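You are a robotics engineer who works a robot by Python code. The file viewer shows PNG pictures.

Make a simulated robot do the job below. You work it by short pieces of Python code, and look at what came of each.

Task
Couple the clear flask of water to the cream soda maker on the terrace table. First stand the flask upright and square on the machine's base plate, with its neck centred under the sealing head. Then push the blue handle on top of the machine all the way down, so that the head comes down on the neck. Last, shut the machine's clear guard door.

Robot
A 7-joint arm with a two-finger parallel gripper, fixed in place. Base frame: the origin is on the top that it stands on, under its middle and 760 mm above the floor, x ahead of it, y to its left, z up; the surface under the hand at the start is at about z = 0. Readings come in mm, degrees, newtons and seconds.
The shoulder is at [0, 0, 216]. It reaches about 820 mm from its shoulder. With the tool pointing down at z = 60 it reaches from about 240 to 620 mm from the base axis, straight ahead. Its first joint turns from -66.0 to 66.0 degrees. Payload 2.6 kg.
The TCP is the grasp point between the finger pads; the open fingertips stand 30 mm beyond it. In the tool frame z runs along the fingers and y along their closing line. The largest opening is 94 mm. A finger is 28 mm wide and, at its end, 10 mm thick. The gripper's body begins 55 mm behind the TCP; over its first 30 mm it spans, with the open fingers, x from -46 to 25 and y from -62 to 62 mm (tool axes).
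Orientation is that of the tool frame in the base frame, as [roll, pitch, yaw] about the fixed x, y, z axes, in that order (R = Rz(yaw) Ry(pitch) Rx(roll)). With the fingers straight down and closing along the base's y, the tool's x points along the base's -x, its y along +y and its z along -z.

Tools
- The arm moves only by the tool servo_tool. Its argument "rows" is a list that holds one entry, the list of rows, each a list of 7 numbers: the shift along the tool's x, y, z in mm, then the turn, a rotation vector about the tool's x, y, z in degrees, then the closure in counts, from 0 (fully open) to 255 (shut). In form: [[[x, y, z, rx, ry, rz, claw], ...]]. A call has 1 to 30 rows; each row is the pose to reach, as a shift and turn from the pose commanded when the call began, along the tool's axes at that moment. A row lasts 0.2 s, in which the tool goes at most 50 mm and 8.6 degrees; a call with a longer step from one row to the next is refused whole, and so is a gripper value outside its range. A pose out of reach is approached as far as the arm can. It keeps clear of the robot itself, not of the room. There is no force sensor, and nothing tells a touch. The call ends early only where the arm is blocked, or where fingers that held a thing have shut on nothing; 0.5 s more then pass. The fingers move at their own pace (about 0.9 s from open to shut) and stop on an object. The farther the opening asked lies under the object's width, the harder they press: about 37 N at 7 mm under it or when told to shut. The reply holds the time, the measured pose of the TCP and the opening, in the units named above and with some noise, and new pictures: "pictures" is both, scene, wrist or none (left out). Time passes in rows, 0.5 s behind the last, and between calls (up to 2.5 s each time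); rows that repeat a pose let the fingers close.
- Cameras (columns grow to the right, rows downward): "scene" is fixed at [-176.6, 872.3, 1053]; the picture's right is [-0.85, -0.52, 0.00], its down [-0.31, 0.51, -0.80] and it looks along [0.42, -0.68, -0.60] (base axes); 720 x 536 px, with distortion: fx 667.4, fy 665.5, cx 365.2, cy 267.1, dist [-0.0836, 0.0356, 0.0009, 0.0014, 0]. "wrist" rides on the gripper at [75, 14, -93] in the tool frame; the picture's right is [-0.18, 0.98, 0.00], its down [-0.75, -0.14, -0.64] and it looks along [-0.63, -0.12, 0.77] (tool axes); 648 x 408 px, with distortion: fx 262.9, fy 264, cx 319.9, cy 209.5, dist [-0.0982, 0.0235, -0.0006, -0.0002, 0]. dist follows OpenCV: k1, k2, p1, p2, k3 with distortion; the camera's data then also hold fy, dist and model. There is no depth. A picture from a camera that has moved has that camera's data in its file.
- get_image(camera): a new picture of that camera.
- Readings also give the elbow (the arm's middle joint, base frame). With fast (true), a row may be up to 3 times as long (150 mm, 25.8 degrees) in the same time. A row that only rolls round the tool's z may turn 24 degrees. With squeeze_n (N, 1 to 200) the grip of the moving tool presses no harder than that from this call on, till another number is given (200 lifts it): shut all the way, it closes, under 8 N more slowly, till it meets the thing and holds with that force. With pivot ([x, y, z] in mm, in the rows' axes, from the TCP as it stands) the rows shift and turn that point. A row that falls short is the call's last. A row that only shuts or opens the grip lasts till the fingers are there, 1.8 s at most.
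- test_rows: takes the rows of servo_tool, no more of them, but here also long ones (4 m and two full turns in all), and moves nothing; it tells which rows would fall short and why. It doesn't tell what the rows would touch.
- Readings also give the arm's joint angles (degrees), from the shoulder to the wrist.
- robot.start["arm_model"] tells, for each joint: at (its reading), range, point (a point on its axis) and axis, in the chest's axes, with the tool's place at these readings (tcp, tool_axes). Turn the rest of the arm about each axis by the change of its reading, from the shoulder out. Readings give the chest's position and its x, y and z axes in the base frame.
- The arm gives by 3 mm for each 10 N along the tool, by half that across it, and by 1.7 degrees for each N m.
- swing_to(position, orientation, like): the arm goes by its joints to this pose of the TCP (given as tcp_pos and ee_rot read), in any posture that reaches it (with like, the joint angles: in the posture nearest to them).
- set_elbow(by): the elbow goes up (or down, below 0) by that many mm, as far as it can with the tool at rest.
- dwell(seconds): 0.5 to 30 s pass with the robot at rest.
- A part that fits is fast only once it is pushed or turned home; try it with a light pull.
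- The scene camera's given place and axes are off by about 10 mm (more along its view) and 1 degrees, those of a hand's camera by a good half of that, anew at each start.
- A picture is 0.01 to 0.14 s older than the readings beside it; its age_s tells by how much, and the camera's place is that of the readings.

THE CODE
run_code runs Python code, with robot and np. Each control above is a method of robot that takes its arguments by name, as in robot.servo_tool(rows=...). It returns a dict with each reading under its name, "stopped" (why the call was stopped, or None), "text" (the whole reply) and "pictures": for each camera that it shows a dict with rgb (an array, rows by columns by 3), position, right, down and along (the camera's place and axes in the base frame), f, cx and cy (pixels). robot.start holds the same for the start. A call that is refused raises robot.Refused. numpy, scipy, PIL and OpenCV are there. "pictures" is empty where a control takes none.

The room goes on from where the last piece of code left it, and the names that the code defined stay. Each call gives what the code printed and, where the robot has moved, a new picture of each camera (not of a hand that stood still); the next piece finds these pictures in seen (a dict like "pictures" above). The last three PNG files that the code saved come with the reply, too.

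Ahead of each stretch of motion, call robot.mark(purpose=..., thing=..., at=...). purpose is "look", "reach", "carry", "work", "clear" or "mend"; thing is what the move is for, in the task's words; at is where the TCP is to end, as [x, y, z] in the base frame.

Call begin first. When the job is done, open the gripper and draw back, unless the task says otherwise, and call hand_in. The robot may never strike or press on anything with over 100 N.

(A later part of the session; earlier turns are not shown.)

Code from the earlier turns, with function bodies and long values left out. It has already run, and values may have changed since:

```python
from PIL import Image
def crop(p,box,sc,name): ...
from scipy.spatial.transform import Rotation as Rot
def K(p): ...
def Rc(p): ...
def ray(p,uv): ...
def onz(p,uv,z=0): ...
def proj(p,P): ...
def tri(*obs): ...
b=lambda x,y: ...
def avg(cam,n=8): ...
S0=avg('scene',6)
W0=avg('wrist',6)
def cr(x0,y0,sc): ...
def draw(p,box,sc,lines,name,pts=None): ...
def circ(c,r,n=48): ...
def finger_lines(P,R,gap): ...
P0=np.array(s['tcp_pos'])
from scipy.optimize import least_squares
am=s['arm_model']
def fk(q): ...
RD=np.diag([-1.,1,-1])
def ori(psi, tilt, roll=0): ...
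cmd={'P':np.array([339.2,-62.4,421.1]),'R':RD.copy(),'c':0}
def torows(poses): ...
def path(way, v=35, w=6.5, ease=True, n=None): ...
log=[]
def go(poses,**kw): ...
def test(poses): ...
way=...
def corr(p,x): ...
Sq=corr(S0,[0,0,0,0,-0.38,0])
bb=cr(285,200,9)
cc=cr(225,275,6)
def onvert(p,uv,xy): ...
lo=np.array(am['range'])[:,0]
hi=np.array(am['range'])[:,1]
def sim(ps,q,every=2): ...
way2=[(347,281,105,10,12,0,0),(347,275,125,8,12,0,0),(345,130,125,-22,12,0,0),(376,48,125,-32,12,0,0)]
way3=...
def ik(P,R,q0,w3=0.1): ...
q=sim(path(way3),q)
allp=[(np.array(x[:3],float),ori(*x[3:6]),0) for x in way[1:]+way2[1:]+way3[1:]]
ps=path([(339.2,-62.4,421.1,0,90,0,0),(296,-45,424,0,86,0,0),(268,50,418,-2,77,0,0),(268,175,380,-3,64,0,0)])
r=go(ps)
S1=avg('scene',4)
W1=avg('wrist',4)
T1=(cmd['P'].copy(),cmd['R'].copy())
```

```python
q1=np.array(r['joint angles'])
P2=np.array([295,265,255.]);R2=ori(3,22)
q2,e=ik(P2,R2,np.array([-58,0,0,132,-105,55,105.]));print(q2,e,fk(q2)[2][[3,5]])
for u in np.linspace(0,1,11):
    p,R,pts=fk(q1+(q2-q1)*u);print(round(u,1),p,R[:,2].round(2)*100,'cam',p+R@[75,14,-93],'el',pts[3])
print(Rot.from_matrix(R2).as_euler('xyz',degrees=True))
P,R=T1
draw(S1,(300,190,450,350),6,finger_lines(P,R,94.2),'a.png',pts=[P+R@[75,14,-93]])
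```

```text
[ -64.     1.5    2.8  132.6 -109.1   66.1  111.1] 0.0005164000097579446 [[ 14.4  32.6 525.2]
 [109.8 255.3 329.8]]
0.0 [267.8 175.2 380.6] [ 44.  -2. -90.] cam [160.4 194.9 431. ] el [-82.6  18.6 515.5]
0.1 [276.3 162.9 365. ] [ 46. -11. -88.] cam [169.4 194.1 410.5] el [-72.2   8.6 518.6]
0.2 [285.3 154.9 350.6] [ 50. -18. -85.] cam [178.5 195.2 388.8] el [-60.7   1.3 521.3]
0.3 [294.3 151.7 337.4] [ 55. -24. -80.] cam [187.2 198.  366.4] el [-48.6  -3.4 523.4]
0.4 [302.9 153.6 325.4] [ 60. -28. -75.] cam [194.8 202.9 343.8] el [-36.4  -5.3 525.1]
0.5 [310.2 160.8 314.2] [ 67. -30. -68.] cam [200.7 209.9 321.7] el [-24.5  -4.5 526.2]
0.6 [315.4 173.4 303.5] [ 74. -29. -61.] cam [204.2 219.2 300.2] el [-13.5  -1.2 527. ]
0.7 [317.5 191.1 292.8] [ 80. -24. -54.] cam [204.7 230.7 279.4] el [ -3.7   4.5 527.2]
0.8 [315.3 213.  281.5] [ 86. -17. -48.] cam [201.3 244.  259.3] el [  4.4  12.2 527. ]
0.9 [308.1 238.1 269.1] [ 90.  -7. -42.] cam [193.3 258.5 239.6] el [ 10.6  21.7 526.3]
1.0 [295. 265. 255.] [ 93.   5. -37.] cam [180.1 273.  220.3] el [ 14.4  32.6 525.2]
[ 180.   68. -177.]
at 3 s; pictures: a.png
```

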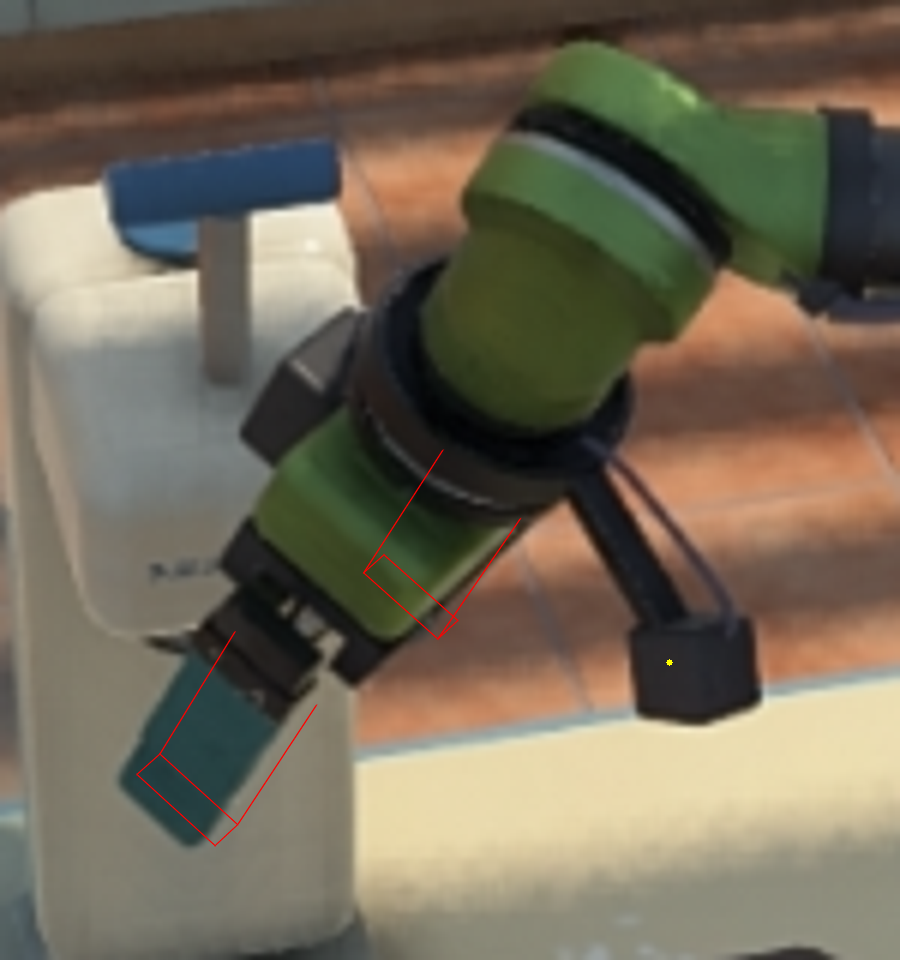

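```python
def ik(P,R,q0,q3=None):
    def f(q):
        p,r,_=fk(q);return np.r_[p-P,4*Rot.from_matrix(r@R.T).as_rotvec(degrees=True),0.02*(q-q0),0 if q3 is None else 0.5*(q[2]-q3)]
    o=least_squares(f,np.clip(q0,lo+.01,hi-.01),bounds=(lo,hi));return o.x,np.abs(o.fun[:6]).max()
G=np.array([(x,y,z) for x in(-14,14) for y in(-60,-47,47,60) for z in(30,0,-30)]+[(x,y,z) for x in(-46,25) for y in(-65,0,65) for z in(-55,-110)],float)
C=np.array([380,45,0.]);Fd=np.array([-.7,.714,0]);Sd=np.array([.714,.7,0])
def clr(p,R):
    X=p+G@R.T-C;l=np.c_[X@Fd,X@Sd,X[:,2]]
    d=np.maximum(np.maximum(np.array([-130,-58,260])-l,l-np.array([60,58,350])),0);return np.linalg.norm(d,axis=1).min()
for P2,psi,tl in [((295,265,255),3,22),((300,275,255),12,22),((305,275,255),20,22)]:
  for q3 in (5,20,35):
    R2=ori(psi,tl);q2,e=ik(np.array(P2),R2,np.array([-50,0,q3,132,-105,55,105.]),q3)
    m=min(clr(*fk(q1+(q2-q1)*u)[:2]) for u in np.linspace(0,1,21))
    print(P2,psi,q2.round(),round(e,1),'clear',round(m),'el',fk(q2)[2][3])
    q=sim(path([(*P2,psi,tl,0,0)]+way[-2:]),q2,99);q=sim(path(way2),q,99);q=sim(path(way3),q,99)
```

```text
(295, 265, 255) 3 [ -62.    1.    5.  133. -109.   66.  111.] 0.0 clear 15 el [ 14.7  32.5 525.2]
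0 [301.7 267.5 246.1] [ -61.    4.    4.  134. -115.   66.  116.] 0.0 el [ 21.  42. 524.] wr [114. 253. 315.]
6 [347. 281. 105.] [ -59.   37.   -1.  133. -154.   84.  148.] 0.0 el [108. 179. 447.] wr [154. 247. 147.]
0 [347.  278.1 119. ] [ -59.   34.   -1.  133. -152.   83.  146.] 0.0 el [102. 168. 457.] wr [154. 248. 161.]
9 [376.  48. 125.] [ -44.   31.   -9.  140. -133.   84.  149.] 0.0 el [135. 125. 467.] wr [210. 152. 167.]
0 [365.1  57.8 115.1] [ -46.   33.   -7.  139. -130.   86.  149.] 0.0 el [137. 136. 460.] wr [201. 165. 157.]
17 [380.  45. 450.] [-24.  16. -26.  54. -52. 147. -12.] 0.0 el [103.  33. 508.] wr [380.  45. 650.]
(295, 265, 255) 3 [ -47.    2.   20.  133. -109.   67.  111.] 0.0 clear 16 el [ 16.6  31.7 525.2]
0 [301.7 267.5 246.1] [ -47.    4.   19.  134. -116.   67.  116.] 0.0 el [ 25.  40. 524.] wr [114. 253. 315.]
6 [347. 281. 105.] [ -49.   38.   10.  133. -158.   90.  142.] 0.0 el [135. 161. 445.] wr [154. 247. 147.]
0 [347.  278.1 119. ] [ -48.   35.   11.  133. -155.   89.  140.] 0.0 el [129. 152. 456.] wr [154. 248. 161.]
9 [376.  48. 125.] [ -33.   31.    3.  140. -137.   91.  144.] 0.0 el [153. 100. 468.] wr [210. 152. 167.]
0 [365.1  57.8 115.1] [ -35.   33.    5.  139. -135.   94.  144.] 0.0 el [157. 112. 460.] wr [201. 165. 157.]
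17 [380.  45. 450.] [-16.  15. -14.  54. -55. 146. -10.] 0.0 el [104.  23. 509.] wr [380.  45. 650.]
(295, 265, 255) 3 [ -32.    2.   35.  133. -110.   67.  111.] 0.0 clear 18 el [ 18.9  30.7 525.2]
0 [301.7 267.5 246.1] [ -32.    4.   34.  134. -116.   69.  115.] 0.0 el [ 31.  38. 523.] wr [114. 253. 315.]
6 [347. 281. 105.] [ -39.   39.   20.  133. -162.   96.  135.] 0.0 el [161. 144. 440.] wr [154. 247. 147.]
0 [347.  278.1 119. ] [ -39.   36.   21.  133. -159.   94.  134.] 0.0 el [154. 135. 451.] wr [154. 248. 161.]
9 [376.  48. 125.] [ -22.   32.   15.  140. -142.   98.  139.] 0.0 el [170.  76. 466.] wr [210. 152. 167.]
0 [365.1  57.8 115.1] [ -24.   34.   16.  139. -140.  101.  139.] 0.0 el [176.  88. 457.] wr [201. 165. 157.]
17 [380.  45. 450.] [ -8.  15.  -2.  54. -58. 146.  -7.] 0.0 el [104.  14. 509.] wr [380.  45. 650.]
(300, 275, 255) 12 [ -58.   -1.    5.  135. -115.   55.  116.] 0.0 clear 0 el [ 10.1  20.9 526.4]
0 [305.9 275.6 245.7] [ -58.    2.    5.  136. -121.   58.  121.] 0.0 el [ 18.  34. 525.] wr [122. 238. 314.]
6 [347. 281. 105.] [ -58.   37.   -0.  133. -154.   84.  148.] 0.0 el [110. 178. 447.] wr [154. 247. 147.]
0 [347.  278.1 119. ] [ -58.   34.   -0.  133. -152.   83.  146.] 0.0 el [104. 167. 457.] wr [154. 248. 161.]
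9 [376.  48. 125.] [ -43.   31.   -8.  140. -133.   84.  148.] 0.0 el [136. 123. 467.] wr [210. 152. 167.]
0 [365.1  57.8 115.1] [ -45.   33.   -6.  139. -130.   87.  148.] 0.0 el [138. 135. 460.] wr [201. 165. 157.]
17 [380.  45. 450.] [-24.  16. -26.  54. -52. 147. -12.] 0.0 el [103.  33. 508.] wr [380.  45. 650.]
(300, 275, 255) 12 [ -43.   -1.   20.  135. -115.   55.  116.] 0.0 clear 2 el [  9.   21.4 526.4]
0 [305.9 275.6 245.7] [ -43.    2.   20.  136. -121.   59.  120.] 0.0 el [ 21.  32. 525.] wr [122. 238. 314.]
6 [347. 281. 105.] [ -48.   38.   11.  133. -158.   90.  141.] 0.0 el [137. 160. 445.] wr [154. 247. 147.]
0 [347.  278.1 119. ] [ -48.   35.   11.  133. -156.   89.  140.] 0.0 el [130. 151. 455.] wr [154. 248. 161.]
9 [376.  48. 125.] [ -32.   31.    4.  140. -138.   91.  143.] 0.0 el [154.  98. 468.] wr [210. 152. 167.]
0 [365.1  57.8 115.1] [ -34.   33.    5.  139. -135.   94.  144.] 0.0 el [159. 110. 460.] wr [201. 165. 157.]
17 [380.  45. 450.] [-16.  15. -13.  54. -55. 146.  -9.] 0.0 el [104.  23. 509.] wr [380.  45. 650.]
(300, 275, 255) 12 [ -28.   -1.   35.  135. -115.   55.  116.] 0.0 clear 3 el [  7.6  22.1 526.4]
0 [305.9 275.6 245.7] [ -28.    2.   35.  136. -122.   59.  120.] 0.0 el [ 23.  31. 525.] wr [122. 238. 314.]
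6 [347. 281. 105.] [ -39.   39.   20.  133. -162.   96.  135.] 0.0 el [162. 143. 440.] wr [154. 247. 147.]
0 [347.  278.1 119. ] [ -38.   36.   22.  133. -160.   95.  134.] 0.0 el [155. 134. 450.] wr [154. 248. 161.]
9 [376.  48. 125.] [ -21.   32.   15.  140. -142.   98.  138.] 0.0 el [170.  75. 465.] wr [210. 152. 167.]
0 [365.1  57.8 115.1] [ -24.   34.   16.  139. -140.  101.  139.] 0.0 el [177.  87. 457.] wr [201. 165. 157.]
17 [380.  45. 450.] [ -8.  15.  -1.  54. -58. 146.  -7.] 0.0 el [104.  13. 509.] wr [380.  45. 650.]
(305, 275, 255) 20 [ -53.   -4.    5.  138. -124.   44.  123.] 0.0 clear 0 el [  2.8   7.7 527.1]
0 [310.  275.6 245.5] [ -54.   -0.    5.  138. -129.   50.  127.] 0.0 el [ 14.  23. 526.] wr [131. 217. 314.]
6 [347. 281. 105.] [ -57.   37.    1.  133. -155.   85.  147.] 0.0 el [113. 176. 447.] wr [154. 247. 147.]
0 [347.  278.1 119. ] [ -57.   34.    1.  133. -152.   84.  145.] 0.0 el [107. 165. 457.] wr [154. 248. 161.]
9 [376.  48. 125.] [ -42.   31.   -6.  140. -134.   85.  148.] 0.0 el [138. 120. 468.] wr [210. 152. 167.]
0 [365.1  57.8 115.1] [ -44.   33.   -5.  139. -131.   87.  148.] 0.0 el [141. 132. 460.] wr [201. 165. 157.]
17 [380.  45. 450.] [-23.  16. -24.  54. -52. 147. -12.] 0.0 el [103.  31. 508.] wr [380.  45. 650.]
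(305, 275, 255) 20 [ -38.   -4.   20.  138. -124.   43.  124.] 0.0 clear 0 el [ -1.8  10.6 527.1]
0 [310.  275.6 245.5] [ -38.   -0.   21.  138. -129.   50.  127.] 0.0 el [ 13.  23. 526.] wr [131. 217. 314.]
6 [347. 281. 105.] [ -47.   38.   12.  133. -159.   91.  140.] 0.0 el [140. 158. 444.] wr [154. 247. 147.]
0 [347.  278.1 119. ] [ -46.   35.   13.  133. -156.   90.  139.] 0.0 el [133. 148. 455.] wr [154. 248. 161.]
9 [376.  48. 125.] [ -31.   31.    5.  140. -138.   92.  143.] 0.0 el [156.  95. 468.] wr [210. 152. 167.]
0 [365.1  57.8 115.1] [ -33.   33.    7.  139. -135.   95.  143.] 0.0 el [161. 107. 460.] wr [201. 165. 157.]
17 [380.  45. 450.] [-15.  15. -12.  54. -55. 146.  -9.] 0.0 el [104.  21. 509.] wr [380.  45. 650.]
(305, 275, 255) 20 [ -22.   -4.   35.  138. -124.   42.  126.] 0.0 clear 0 el [ -7.4  14.1 526.8]
0 [310.  275.6 245.5] [ -23.   -0.   36.  138. -129.   50.  127.] 0.0 el [ 13.  23. 526.] wr [131. 217. 314.]
6 [347. 281. 105.] [ -38.   39.   21.  133. -163.   97.  134.] 0.0 el [165. 141. 439.] wr [154. 247. 147.]
0 [347.  278.1 119. ] [ -37.   37.   23.  133. -160.   95.  133.] 0.0 el [157. 132. 450.] wr [154. 248. 161.]
9 [376.  48. 125.] [ -20.   32.   16.  140. -143.   99.  138.] 0.0 el [172.  72. 465.] wr [210. 152. 167.]
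0 [365.1  57.8 115.1] [ -23.   35.   17.  139. -140.  102.  138.] 0.0 el [179.  84. 456.] wr [201. 165. 157.]
17 [380.  45. 450.] [ -7.  15.  -0.  54. -59. 146.  -7.] 0.0 el [104.  13. 509.] wr [380.  45. 650.]
at 3 s; pictures: none, as the robot has not moved
```

```python
for P2,psi,tl in [((300,285,250),-8,20),((300,290,250),-15,20),((305,295,250),-20,20)]:
    q3=15
    R2=ori(psi,tl);q2,e=ik(np.array(P2),R2,np.array([-50,0,q3,132,-105,55,105.]),q3)
    m=min(clr(*fk(q1+(q2-q1)*u)[:2]) for u in np.linspace(0,1,21))
    print(P2,psi,q2.round(),round(e,1),'clear',round(m),'el',fk(q2)[2][3],'mid',fk((q1+q2)/2)[0])
    q=sim(path([(*P2,psi,tl,0,0),(325,285,180,psi,12,0,0),(347,282,105,psi,12,0,0)]),q2,99)
    q=sim(path([(347,282,105,psi,12,0,0),(347,275,125,psi,12,0,0),(345,130,125,-25,12,0,0),(376,48,125,-35,12,0,0)]),q,99)
    print('lazy');sim(path([(268,175,380,-3,64,0,0),(*P2,psi,tl,0,0),(325,285,180,psi,12,0,0),(347,282,105,psi,12,0,0)]),q1,4)
```

```text
(300, 285, 250) -8 [ -56.   12.   15.  123. -109.   84.  107.] 0.0 clear 29 el [ 44.4  79.1 513.7] mid [305.6 173.6 305.4]
0 [303.7 285.  240.4] [ -57.   14.   14.  123. -112.   85.  110.] 0.0 el [ 50.  88. 510.] wr [116. 311. 303.]
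6 [347. 282. 105.] [ -57.   41.    8.  121. -134.   92.  134.] 0.0 el [119. 190. 432.] wr [153. 309. 147.]
0 [347.  278.9 118.1] [ -57.   38.    8.  123. -133.   92.  132.] 0.0 el [115. 181. 442.] wr [153. 306. 160.]
9 [376.  48. 125.] [ -38.   31.   -2.  138. -132.   88.  144.] 0.0 el [146. 114. 466.] wr [216. 160. 167.]
lazy
0 [268.1 184.  377.1] [  3. -20.  36. 105. -29.  82.  15.] 0.0 el [-86.  20. 514.] wr [172. 190. 552.]
4 [279.7 259.9 322.2] [ 25. -28.  72. 115. -39.  53.  59.] 0.0 el [-115.   82.  493.] wr [120. 279. 441.]
8 [305.9 285.  232.4] [ 46. -59.  92. 124. -32.  26.  90.] 0.0 el [-165.  210.  377.] wr [116. 312. 291.]
12 [344.1 282.6 115.8] [ 57. -84. 105. 122. -21.  12. 110.] 0.0 el [-147.  273.  243.] wr [150. 310. 157.]
13 [347. 282. 105.] [ 58. -84. 107. 121. -29.  12. 119.] 0.0 el [-142.  276.  241.] wr [153. 309. 147.]
(300, 290, 250) -15 [ -57.   16.   15.  117. -108.   92.  103.] 0.0 clear 36 el [ 54.5  98.8 506.1] mid [302.7 179.6 304.4]
0 [303.7 289.2 240.4] [ -58.   18.   14.  117. -110.   93.  106.] 0.0 el [ 59. 107. 502.] wr [120. 338. 303.]
6 [347. 282. 105.] [ -57.   43.    8.  116. -127.   96.  129.] 0.0 el [122. 197. 424.] wr [158. 333. 146.]
0 [347.  278.9 118.1] [ -57.   40.    9.  117. -127.   95.  128.] 0.0 el [118. 188. 434.] wr [158. 330. 160.]
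9 [376.  48. 125.] [ -38.   31.   -1.  138. -132.   89.  144.] 0.0 el [147. 112. 466.] wr [216. 160. 167.]
lazy
0 [268.1 184.9 377.3] [  3. -20.  37. 104. -29.  82.  16.] 0.0 el [-85.  21. 515.] wr [172. 192. 553.]
4 [279.4 264.6 323.8] [ 31. -28.  78. 111. -41.  60.  61.] 0.0 el [-108.   96.  492.] wr [123. 299. 444.]
8 [305.1 289.4 234.6] [ 49. -56.  96. 118. -36.  39.  89.] 0.0 el [-150.  214.  385.] wr [121. 339. 294.]
12 [344.1 282.3 116. ] [ 60. -79. 108. 117. -28.  25. 110.] 0.0 el [-132.  278.  265.] wr [155. 333. 158.]
13 [347. 282. 105.] [ 60. -81. 109. 116. -28.  24. 111.] 0.0 el [-129.  281.  256.] wr [158. 333. 146.]
(305, 295, 250) -20 [ -58.   20.   15.  111. -107.   98.  100.] 0.0 clear 38 el [ 63.9 113.9 498.5] mid [304.6 183.5 305.4]
0 [307.7 293.2 240.3] [ -58.   21.   14.  113. -110.   98.  103.] 0.0 el [ 68. 121. 495.] wr [129. 358. 303.]
6 [347. 282. 105.] [ -57.   45.    9.  112. -124.   99.  125.] 0.0 el [125. 201. 418.] wr [163. 349. 146.]
0 [347.  278.9 118.1] [ -57.   42.   10.  113. -123.   99.  124.] 0.0 el [121. 193. 428.] wr [163. 346. 160.]
9 [376.  48. 125.] [ -36.   31.    0.  138. -132.   89.  143.] 0.0 el [149. 110. 466.] wr [216. 160. 167.]
lazy
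0 [268.6 185.7 377.7] [  3. -20.  37. 104. -30.  82.  16.] 0.0 el [-83.  21. 515.] wr [173. 193. 553.]
4 [283.2 269.3 326.6] [ 36. -28.  84. 108. -42.  65.  61.] 0.0 el [-98. 106. 492.] wr [130. 313. 448.]
8 [308.6 294.  237.5] [ 53. -55.  99. 113. -39.  47.  88.] 0.0 el [-133.  220.  391.] wr [130. 359. 299.]
12 [343.7 282.1 116.2] [ 62. -77. 110. 113. -32.  34. 108.] 0.0 el [-119.  281.  279.] wr [160. 349. 158.]
13 [347. 282. 105.] [ 63. -78. 111. 112. -31.  33. 110.] 0.0 el [-115.  284.  270.] wr [163. 349. 146.]
at 3 s; pictures: none, as the robot has not moved
```

```python
P2=np.array([290,297,250.]);R2=ori(-15,22)
q2,e=ik(P2,R2,np.array([-55,16,15,117,-108,92,103.]),17);print(q2,e,min(clr(*fk(q1+(q2-q1)*u)[:2]) for u in np.linspace(0,1,21)))
r=robot.swing_to(position=P2.tolist(),orientation=Rot.from_matrix(R2).as_euler('xyz',degrees=True).tolist(),like=q2.tolist());print(r['text'],r['stopped'])
cmd['P'],cmd['R']=P2,R2;log.append(r)
S2=avg('scene',4);W2=avg('wrist',4);T2=(cmd['P'].copy(),cmd['R'].copy())
crop(W2,(0,0,648,300),2,'a.png')
```

```text
[ -57.2   16.2   17.   115.4 -105.3   92.9  101.5] 0.00036183347020220133 41.42115606603245
time: 5.1
tcp_pos: [289.0, 297.6, 250.7]
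ee_rot: [179.6, 68.1, 164.7]
finger_gap: 94.2
joint angles: [-57.5, 16.2, 16.7, 115.4, -105.4, 93.0, 101.7]
elbow: [54.0, 99.5, 505.5]
chest position: [-0.2, 0.5, 216.3]
chest axes: [[1.0, 0.0, 0.0], [0.0, 1.0, 0.0], [0.0, 0.0, 1.0]] None
at 5 s; pictures: scene, wrist, a.png
```

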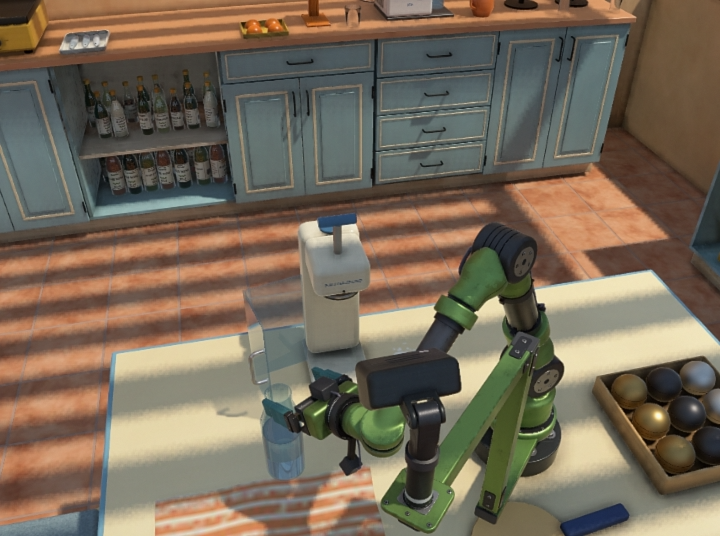

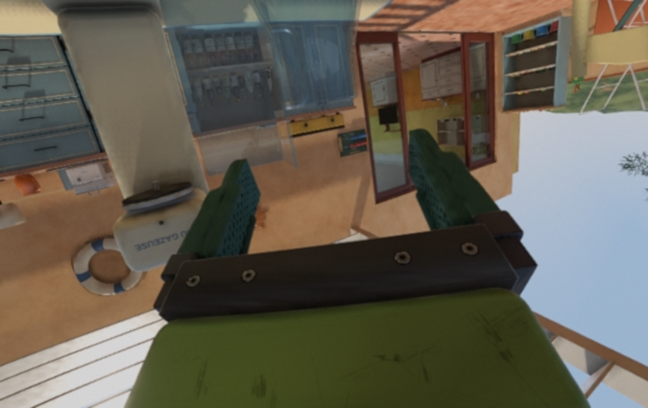

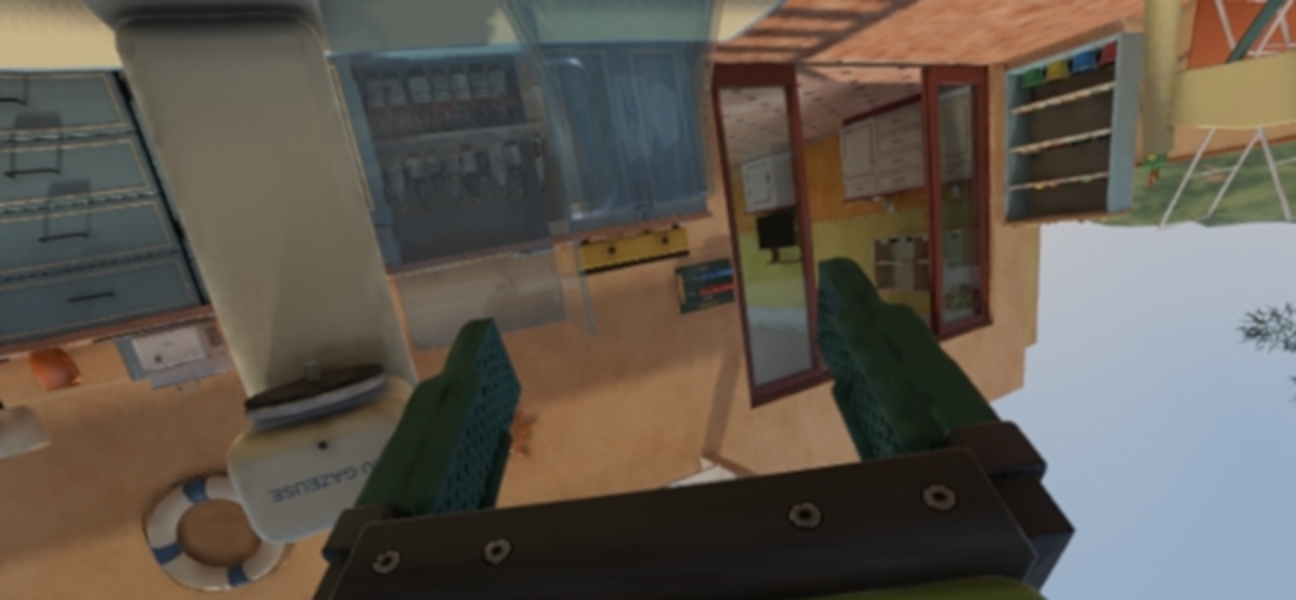

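```python
def ecrop(p,box,sc,name=None,lo_=1,hi_=99):
    im=Image.fromarray(p['rgb']).crop(box);im=np.array(im.resize((im.width*sc,im.height*sc),Image.BICUBIC)).astype(float)
    l,h=np.percentile(im,[lo_,hi_]);im=np.clip((im-l)/(h-l),0,1)*255
    im=Image.fromarray(im.astype(np.uint8))
    if name: im.save(name)
    return im
ecrop(W2,(100,160,220,280),8,'a.png')
ecrop(W2,(150,0,370,190),5,'b.png')
ecrop(W1,(170,0,460,220),4,'c.png')
for W,T in((W1,T1),(W2,T2)):
    print(W['position'],T[1].T@(W['position']-T[0]),(Rc(W)@T[1]*1000).round())
print(RD.T@(W0['position']-[339.2,-62.4,421.1]),(Rc(W0)@RD*1000).round())
```

```text
[161.3 195.9 428.4] [ 75.5  15.3 -90.7] [[-183.  983.    0.]
 [-752. -140. -644.]
 [-634. -118.  765.]]
[183.7 340.5 214.6] [ 75.5  14.5 -92.4] [[-186.  983.    1.]
 [-750. -142. -646.]
 [-634. -121.  764.]]
[ 74.8  13.8 -92.9] [[-185.  983.   -1.]
 [-753. -142. -642.]
 [-632. -118.  766.]]
at 5 s; pictures: a.png, b.png, c.png
```

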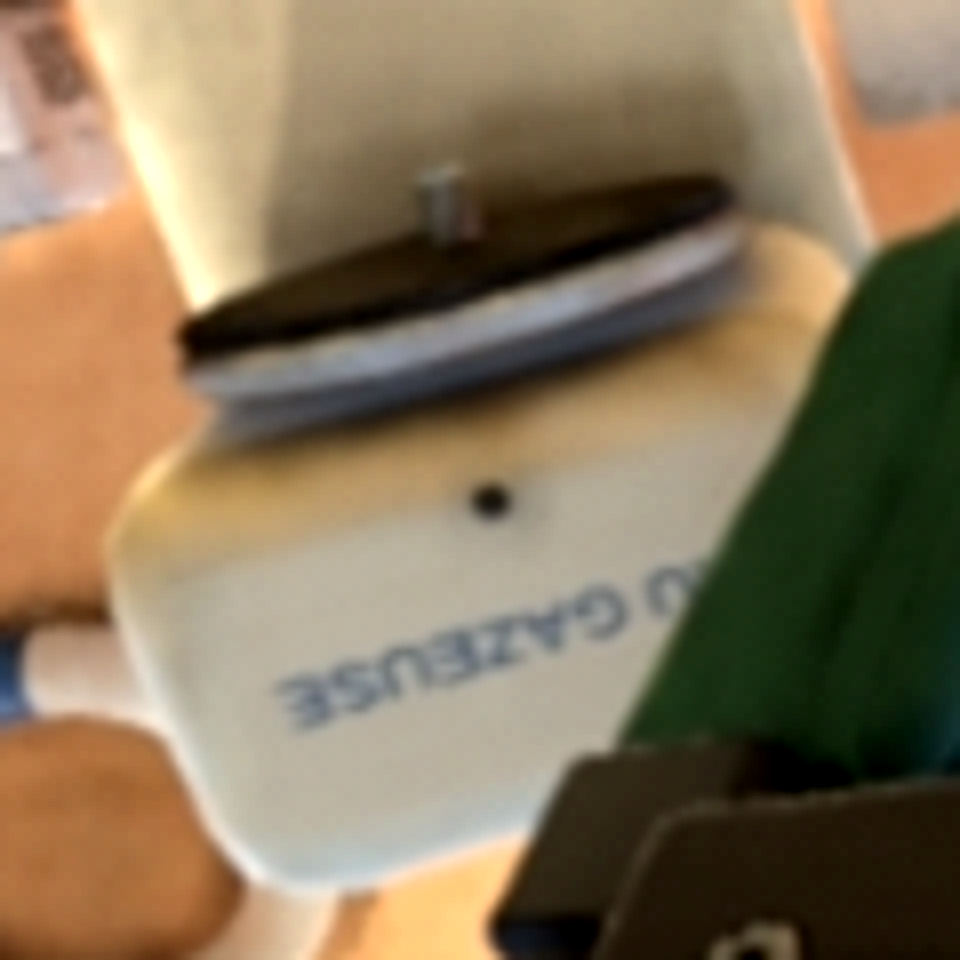

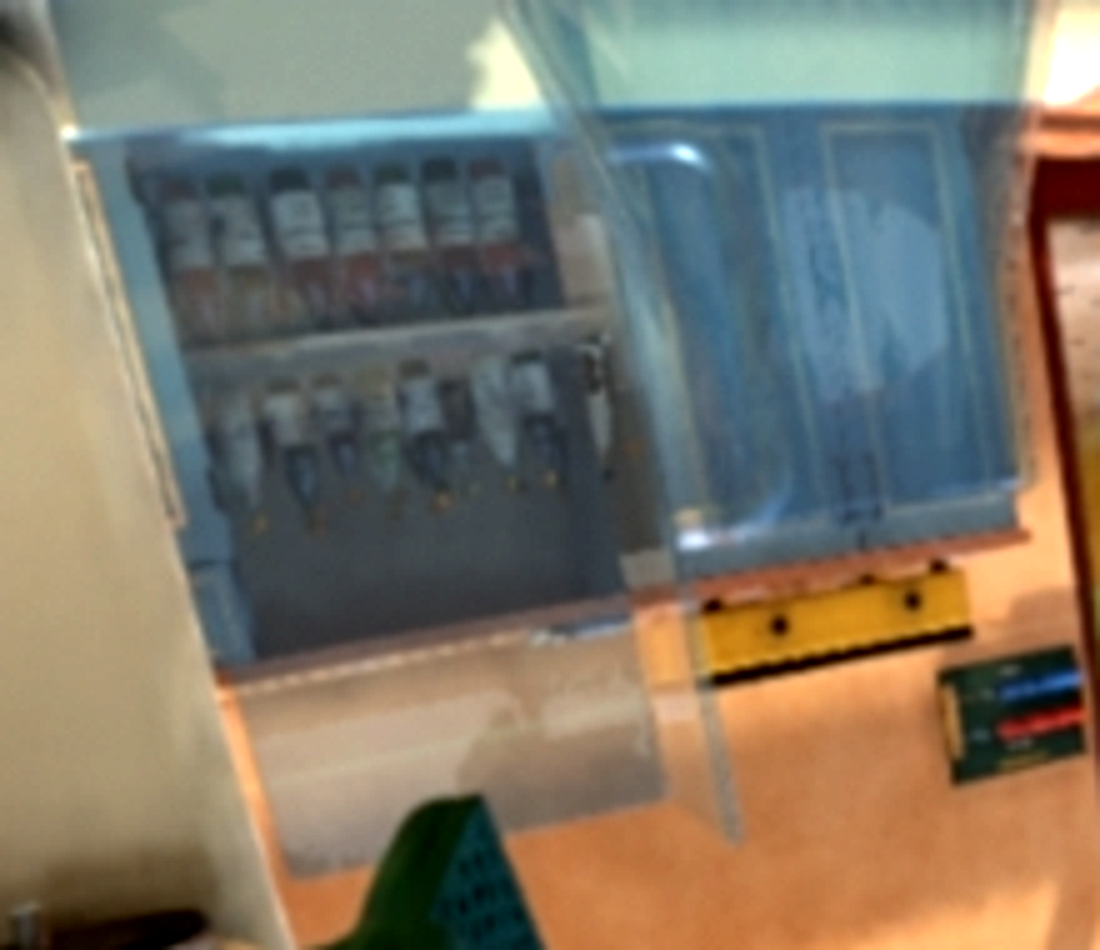

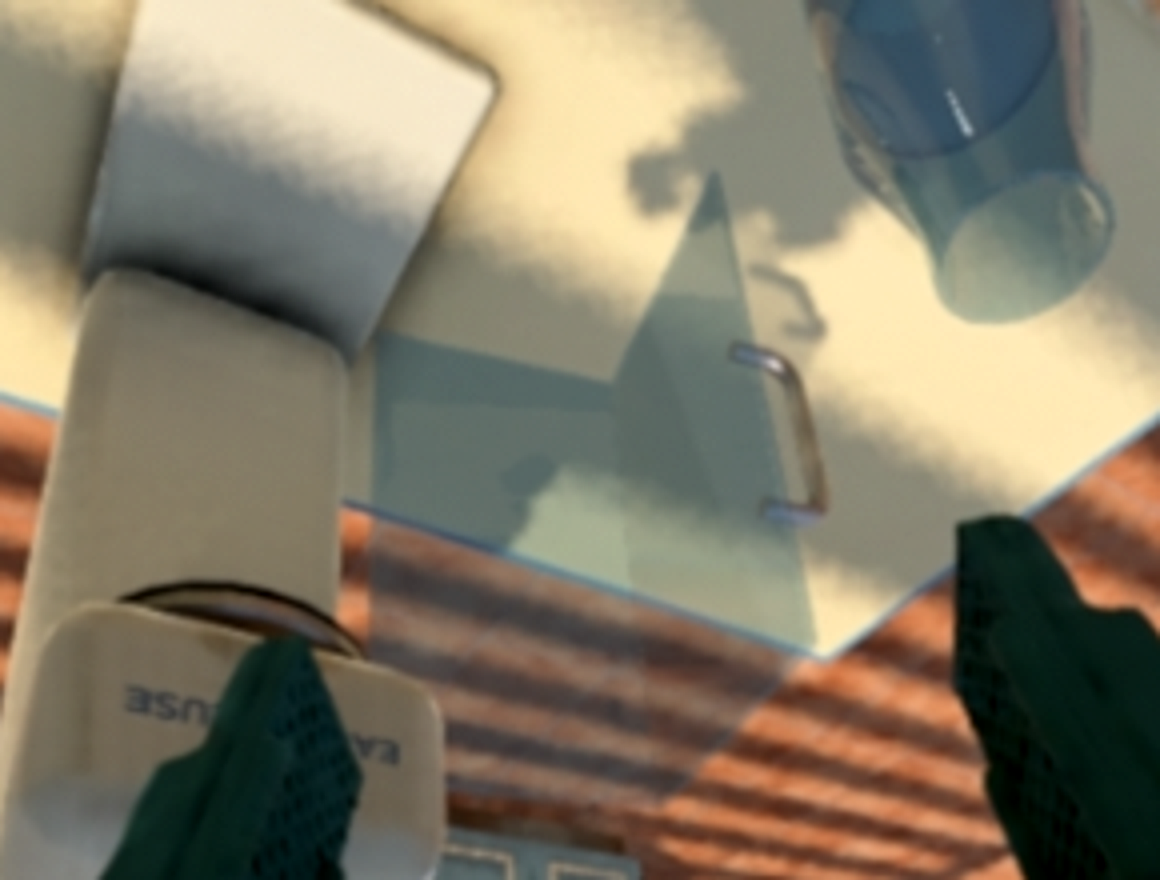

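```python
def mosaic(items,name,cols=2):
    ims=[ecrop(p,box,sc) for p,box,sc in items]
    w=max(i.width for i in ims);h=max(i.height for i in ims)
    M=Image.new('RGB',(w*cols,h*((len(ims)+cols-1)//cols)))
    for k,i in enumerate(ims): M.paste(i,(w*(k%cols),h*(k//cols)))
    M.save(name)
mosaic([(S2,(390,30,490,190),4),(W1,(0,150,100,310),4),(W2,(0,20,100,180),4)],'a.png',3)
mosaic([(W0,(488,0,648,100),6),(W0,(310,0,470,100),6)],'b.png',1)
mosaic([(S0,(355,180,415,240),10),(S1,(310,280,370,340),10),(S2,(255,385,315,445),10),(S2,(300,355,360,415),10)],'c.png',2)
```

```text
at 5 s; pictures: a.png, b.png, c.png
```

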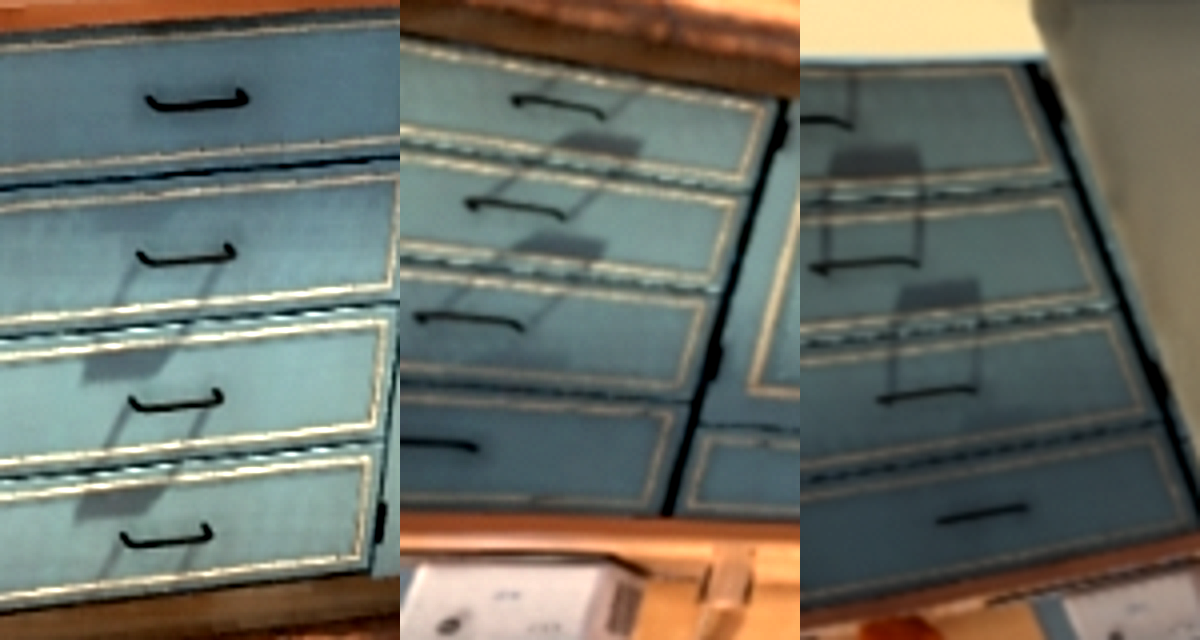

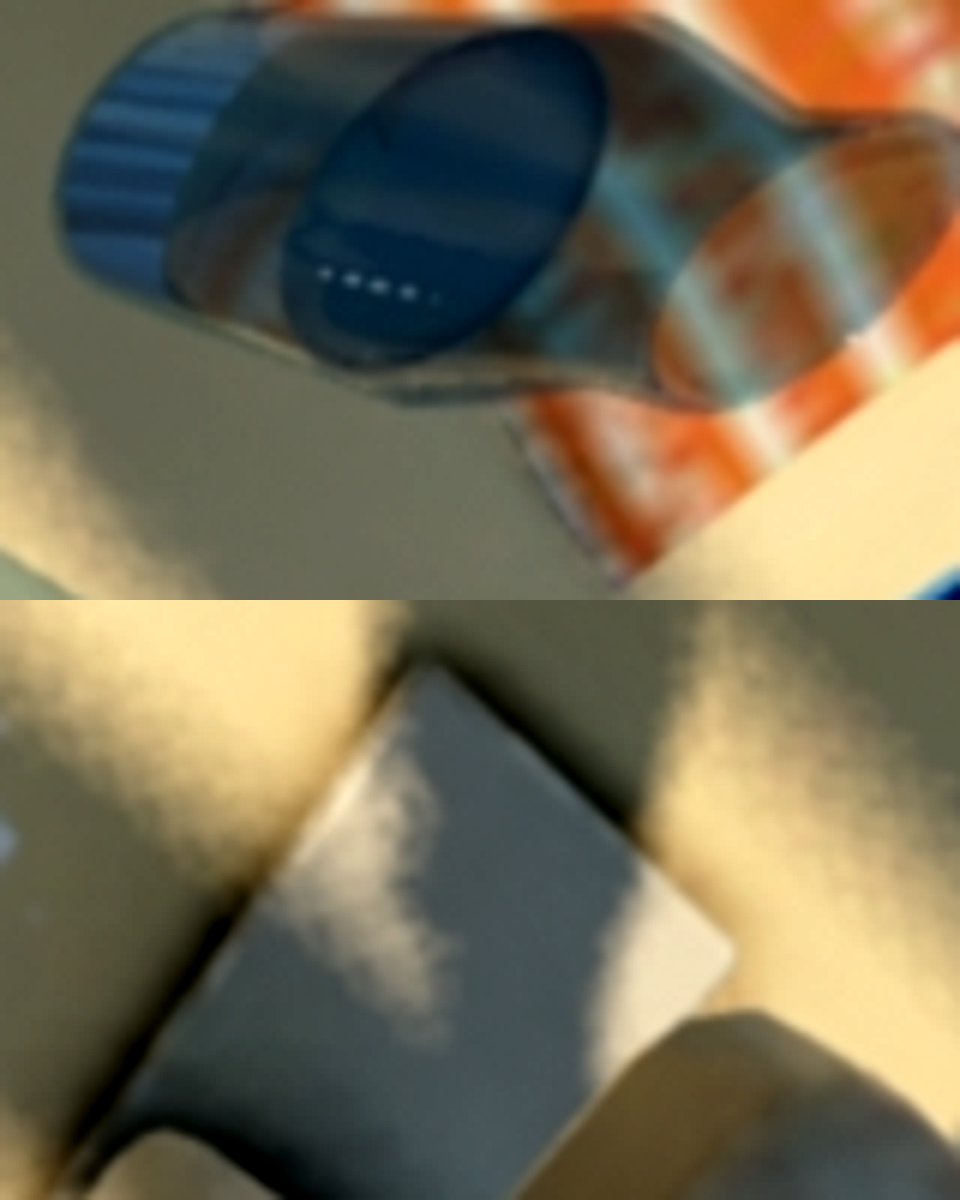

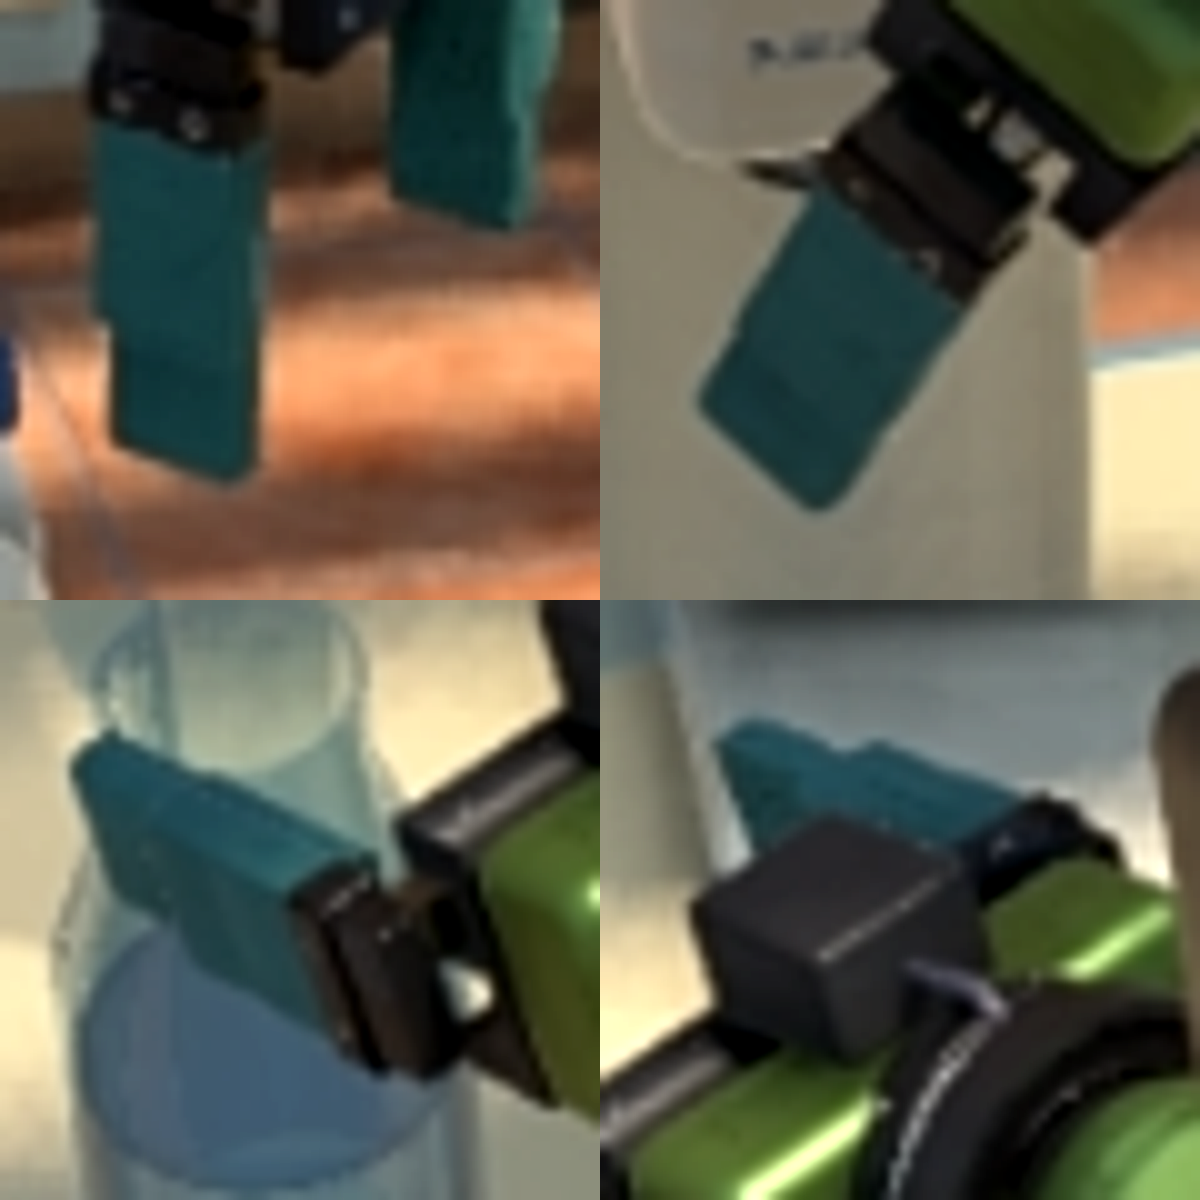

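```python
ecrop(S1,(250,375,320,490),10,'a.png')
ecrop(S1,(235,270,325,425),7,'b.png')
mosaic([(S1,(95,335,155,395),10),(W1,(345,135,405,195),10),(W0,(460,75,570,185),5),(S1,(300,360,360,420),10)],'c.png',2)
```

```text
at 5 s; pictures: a.png, b.png, c.png
```

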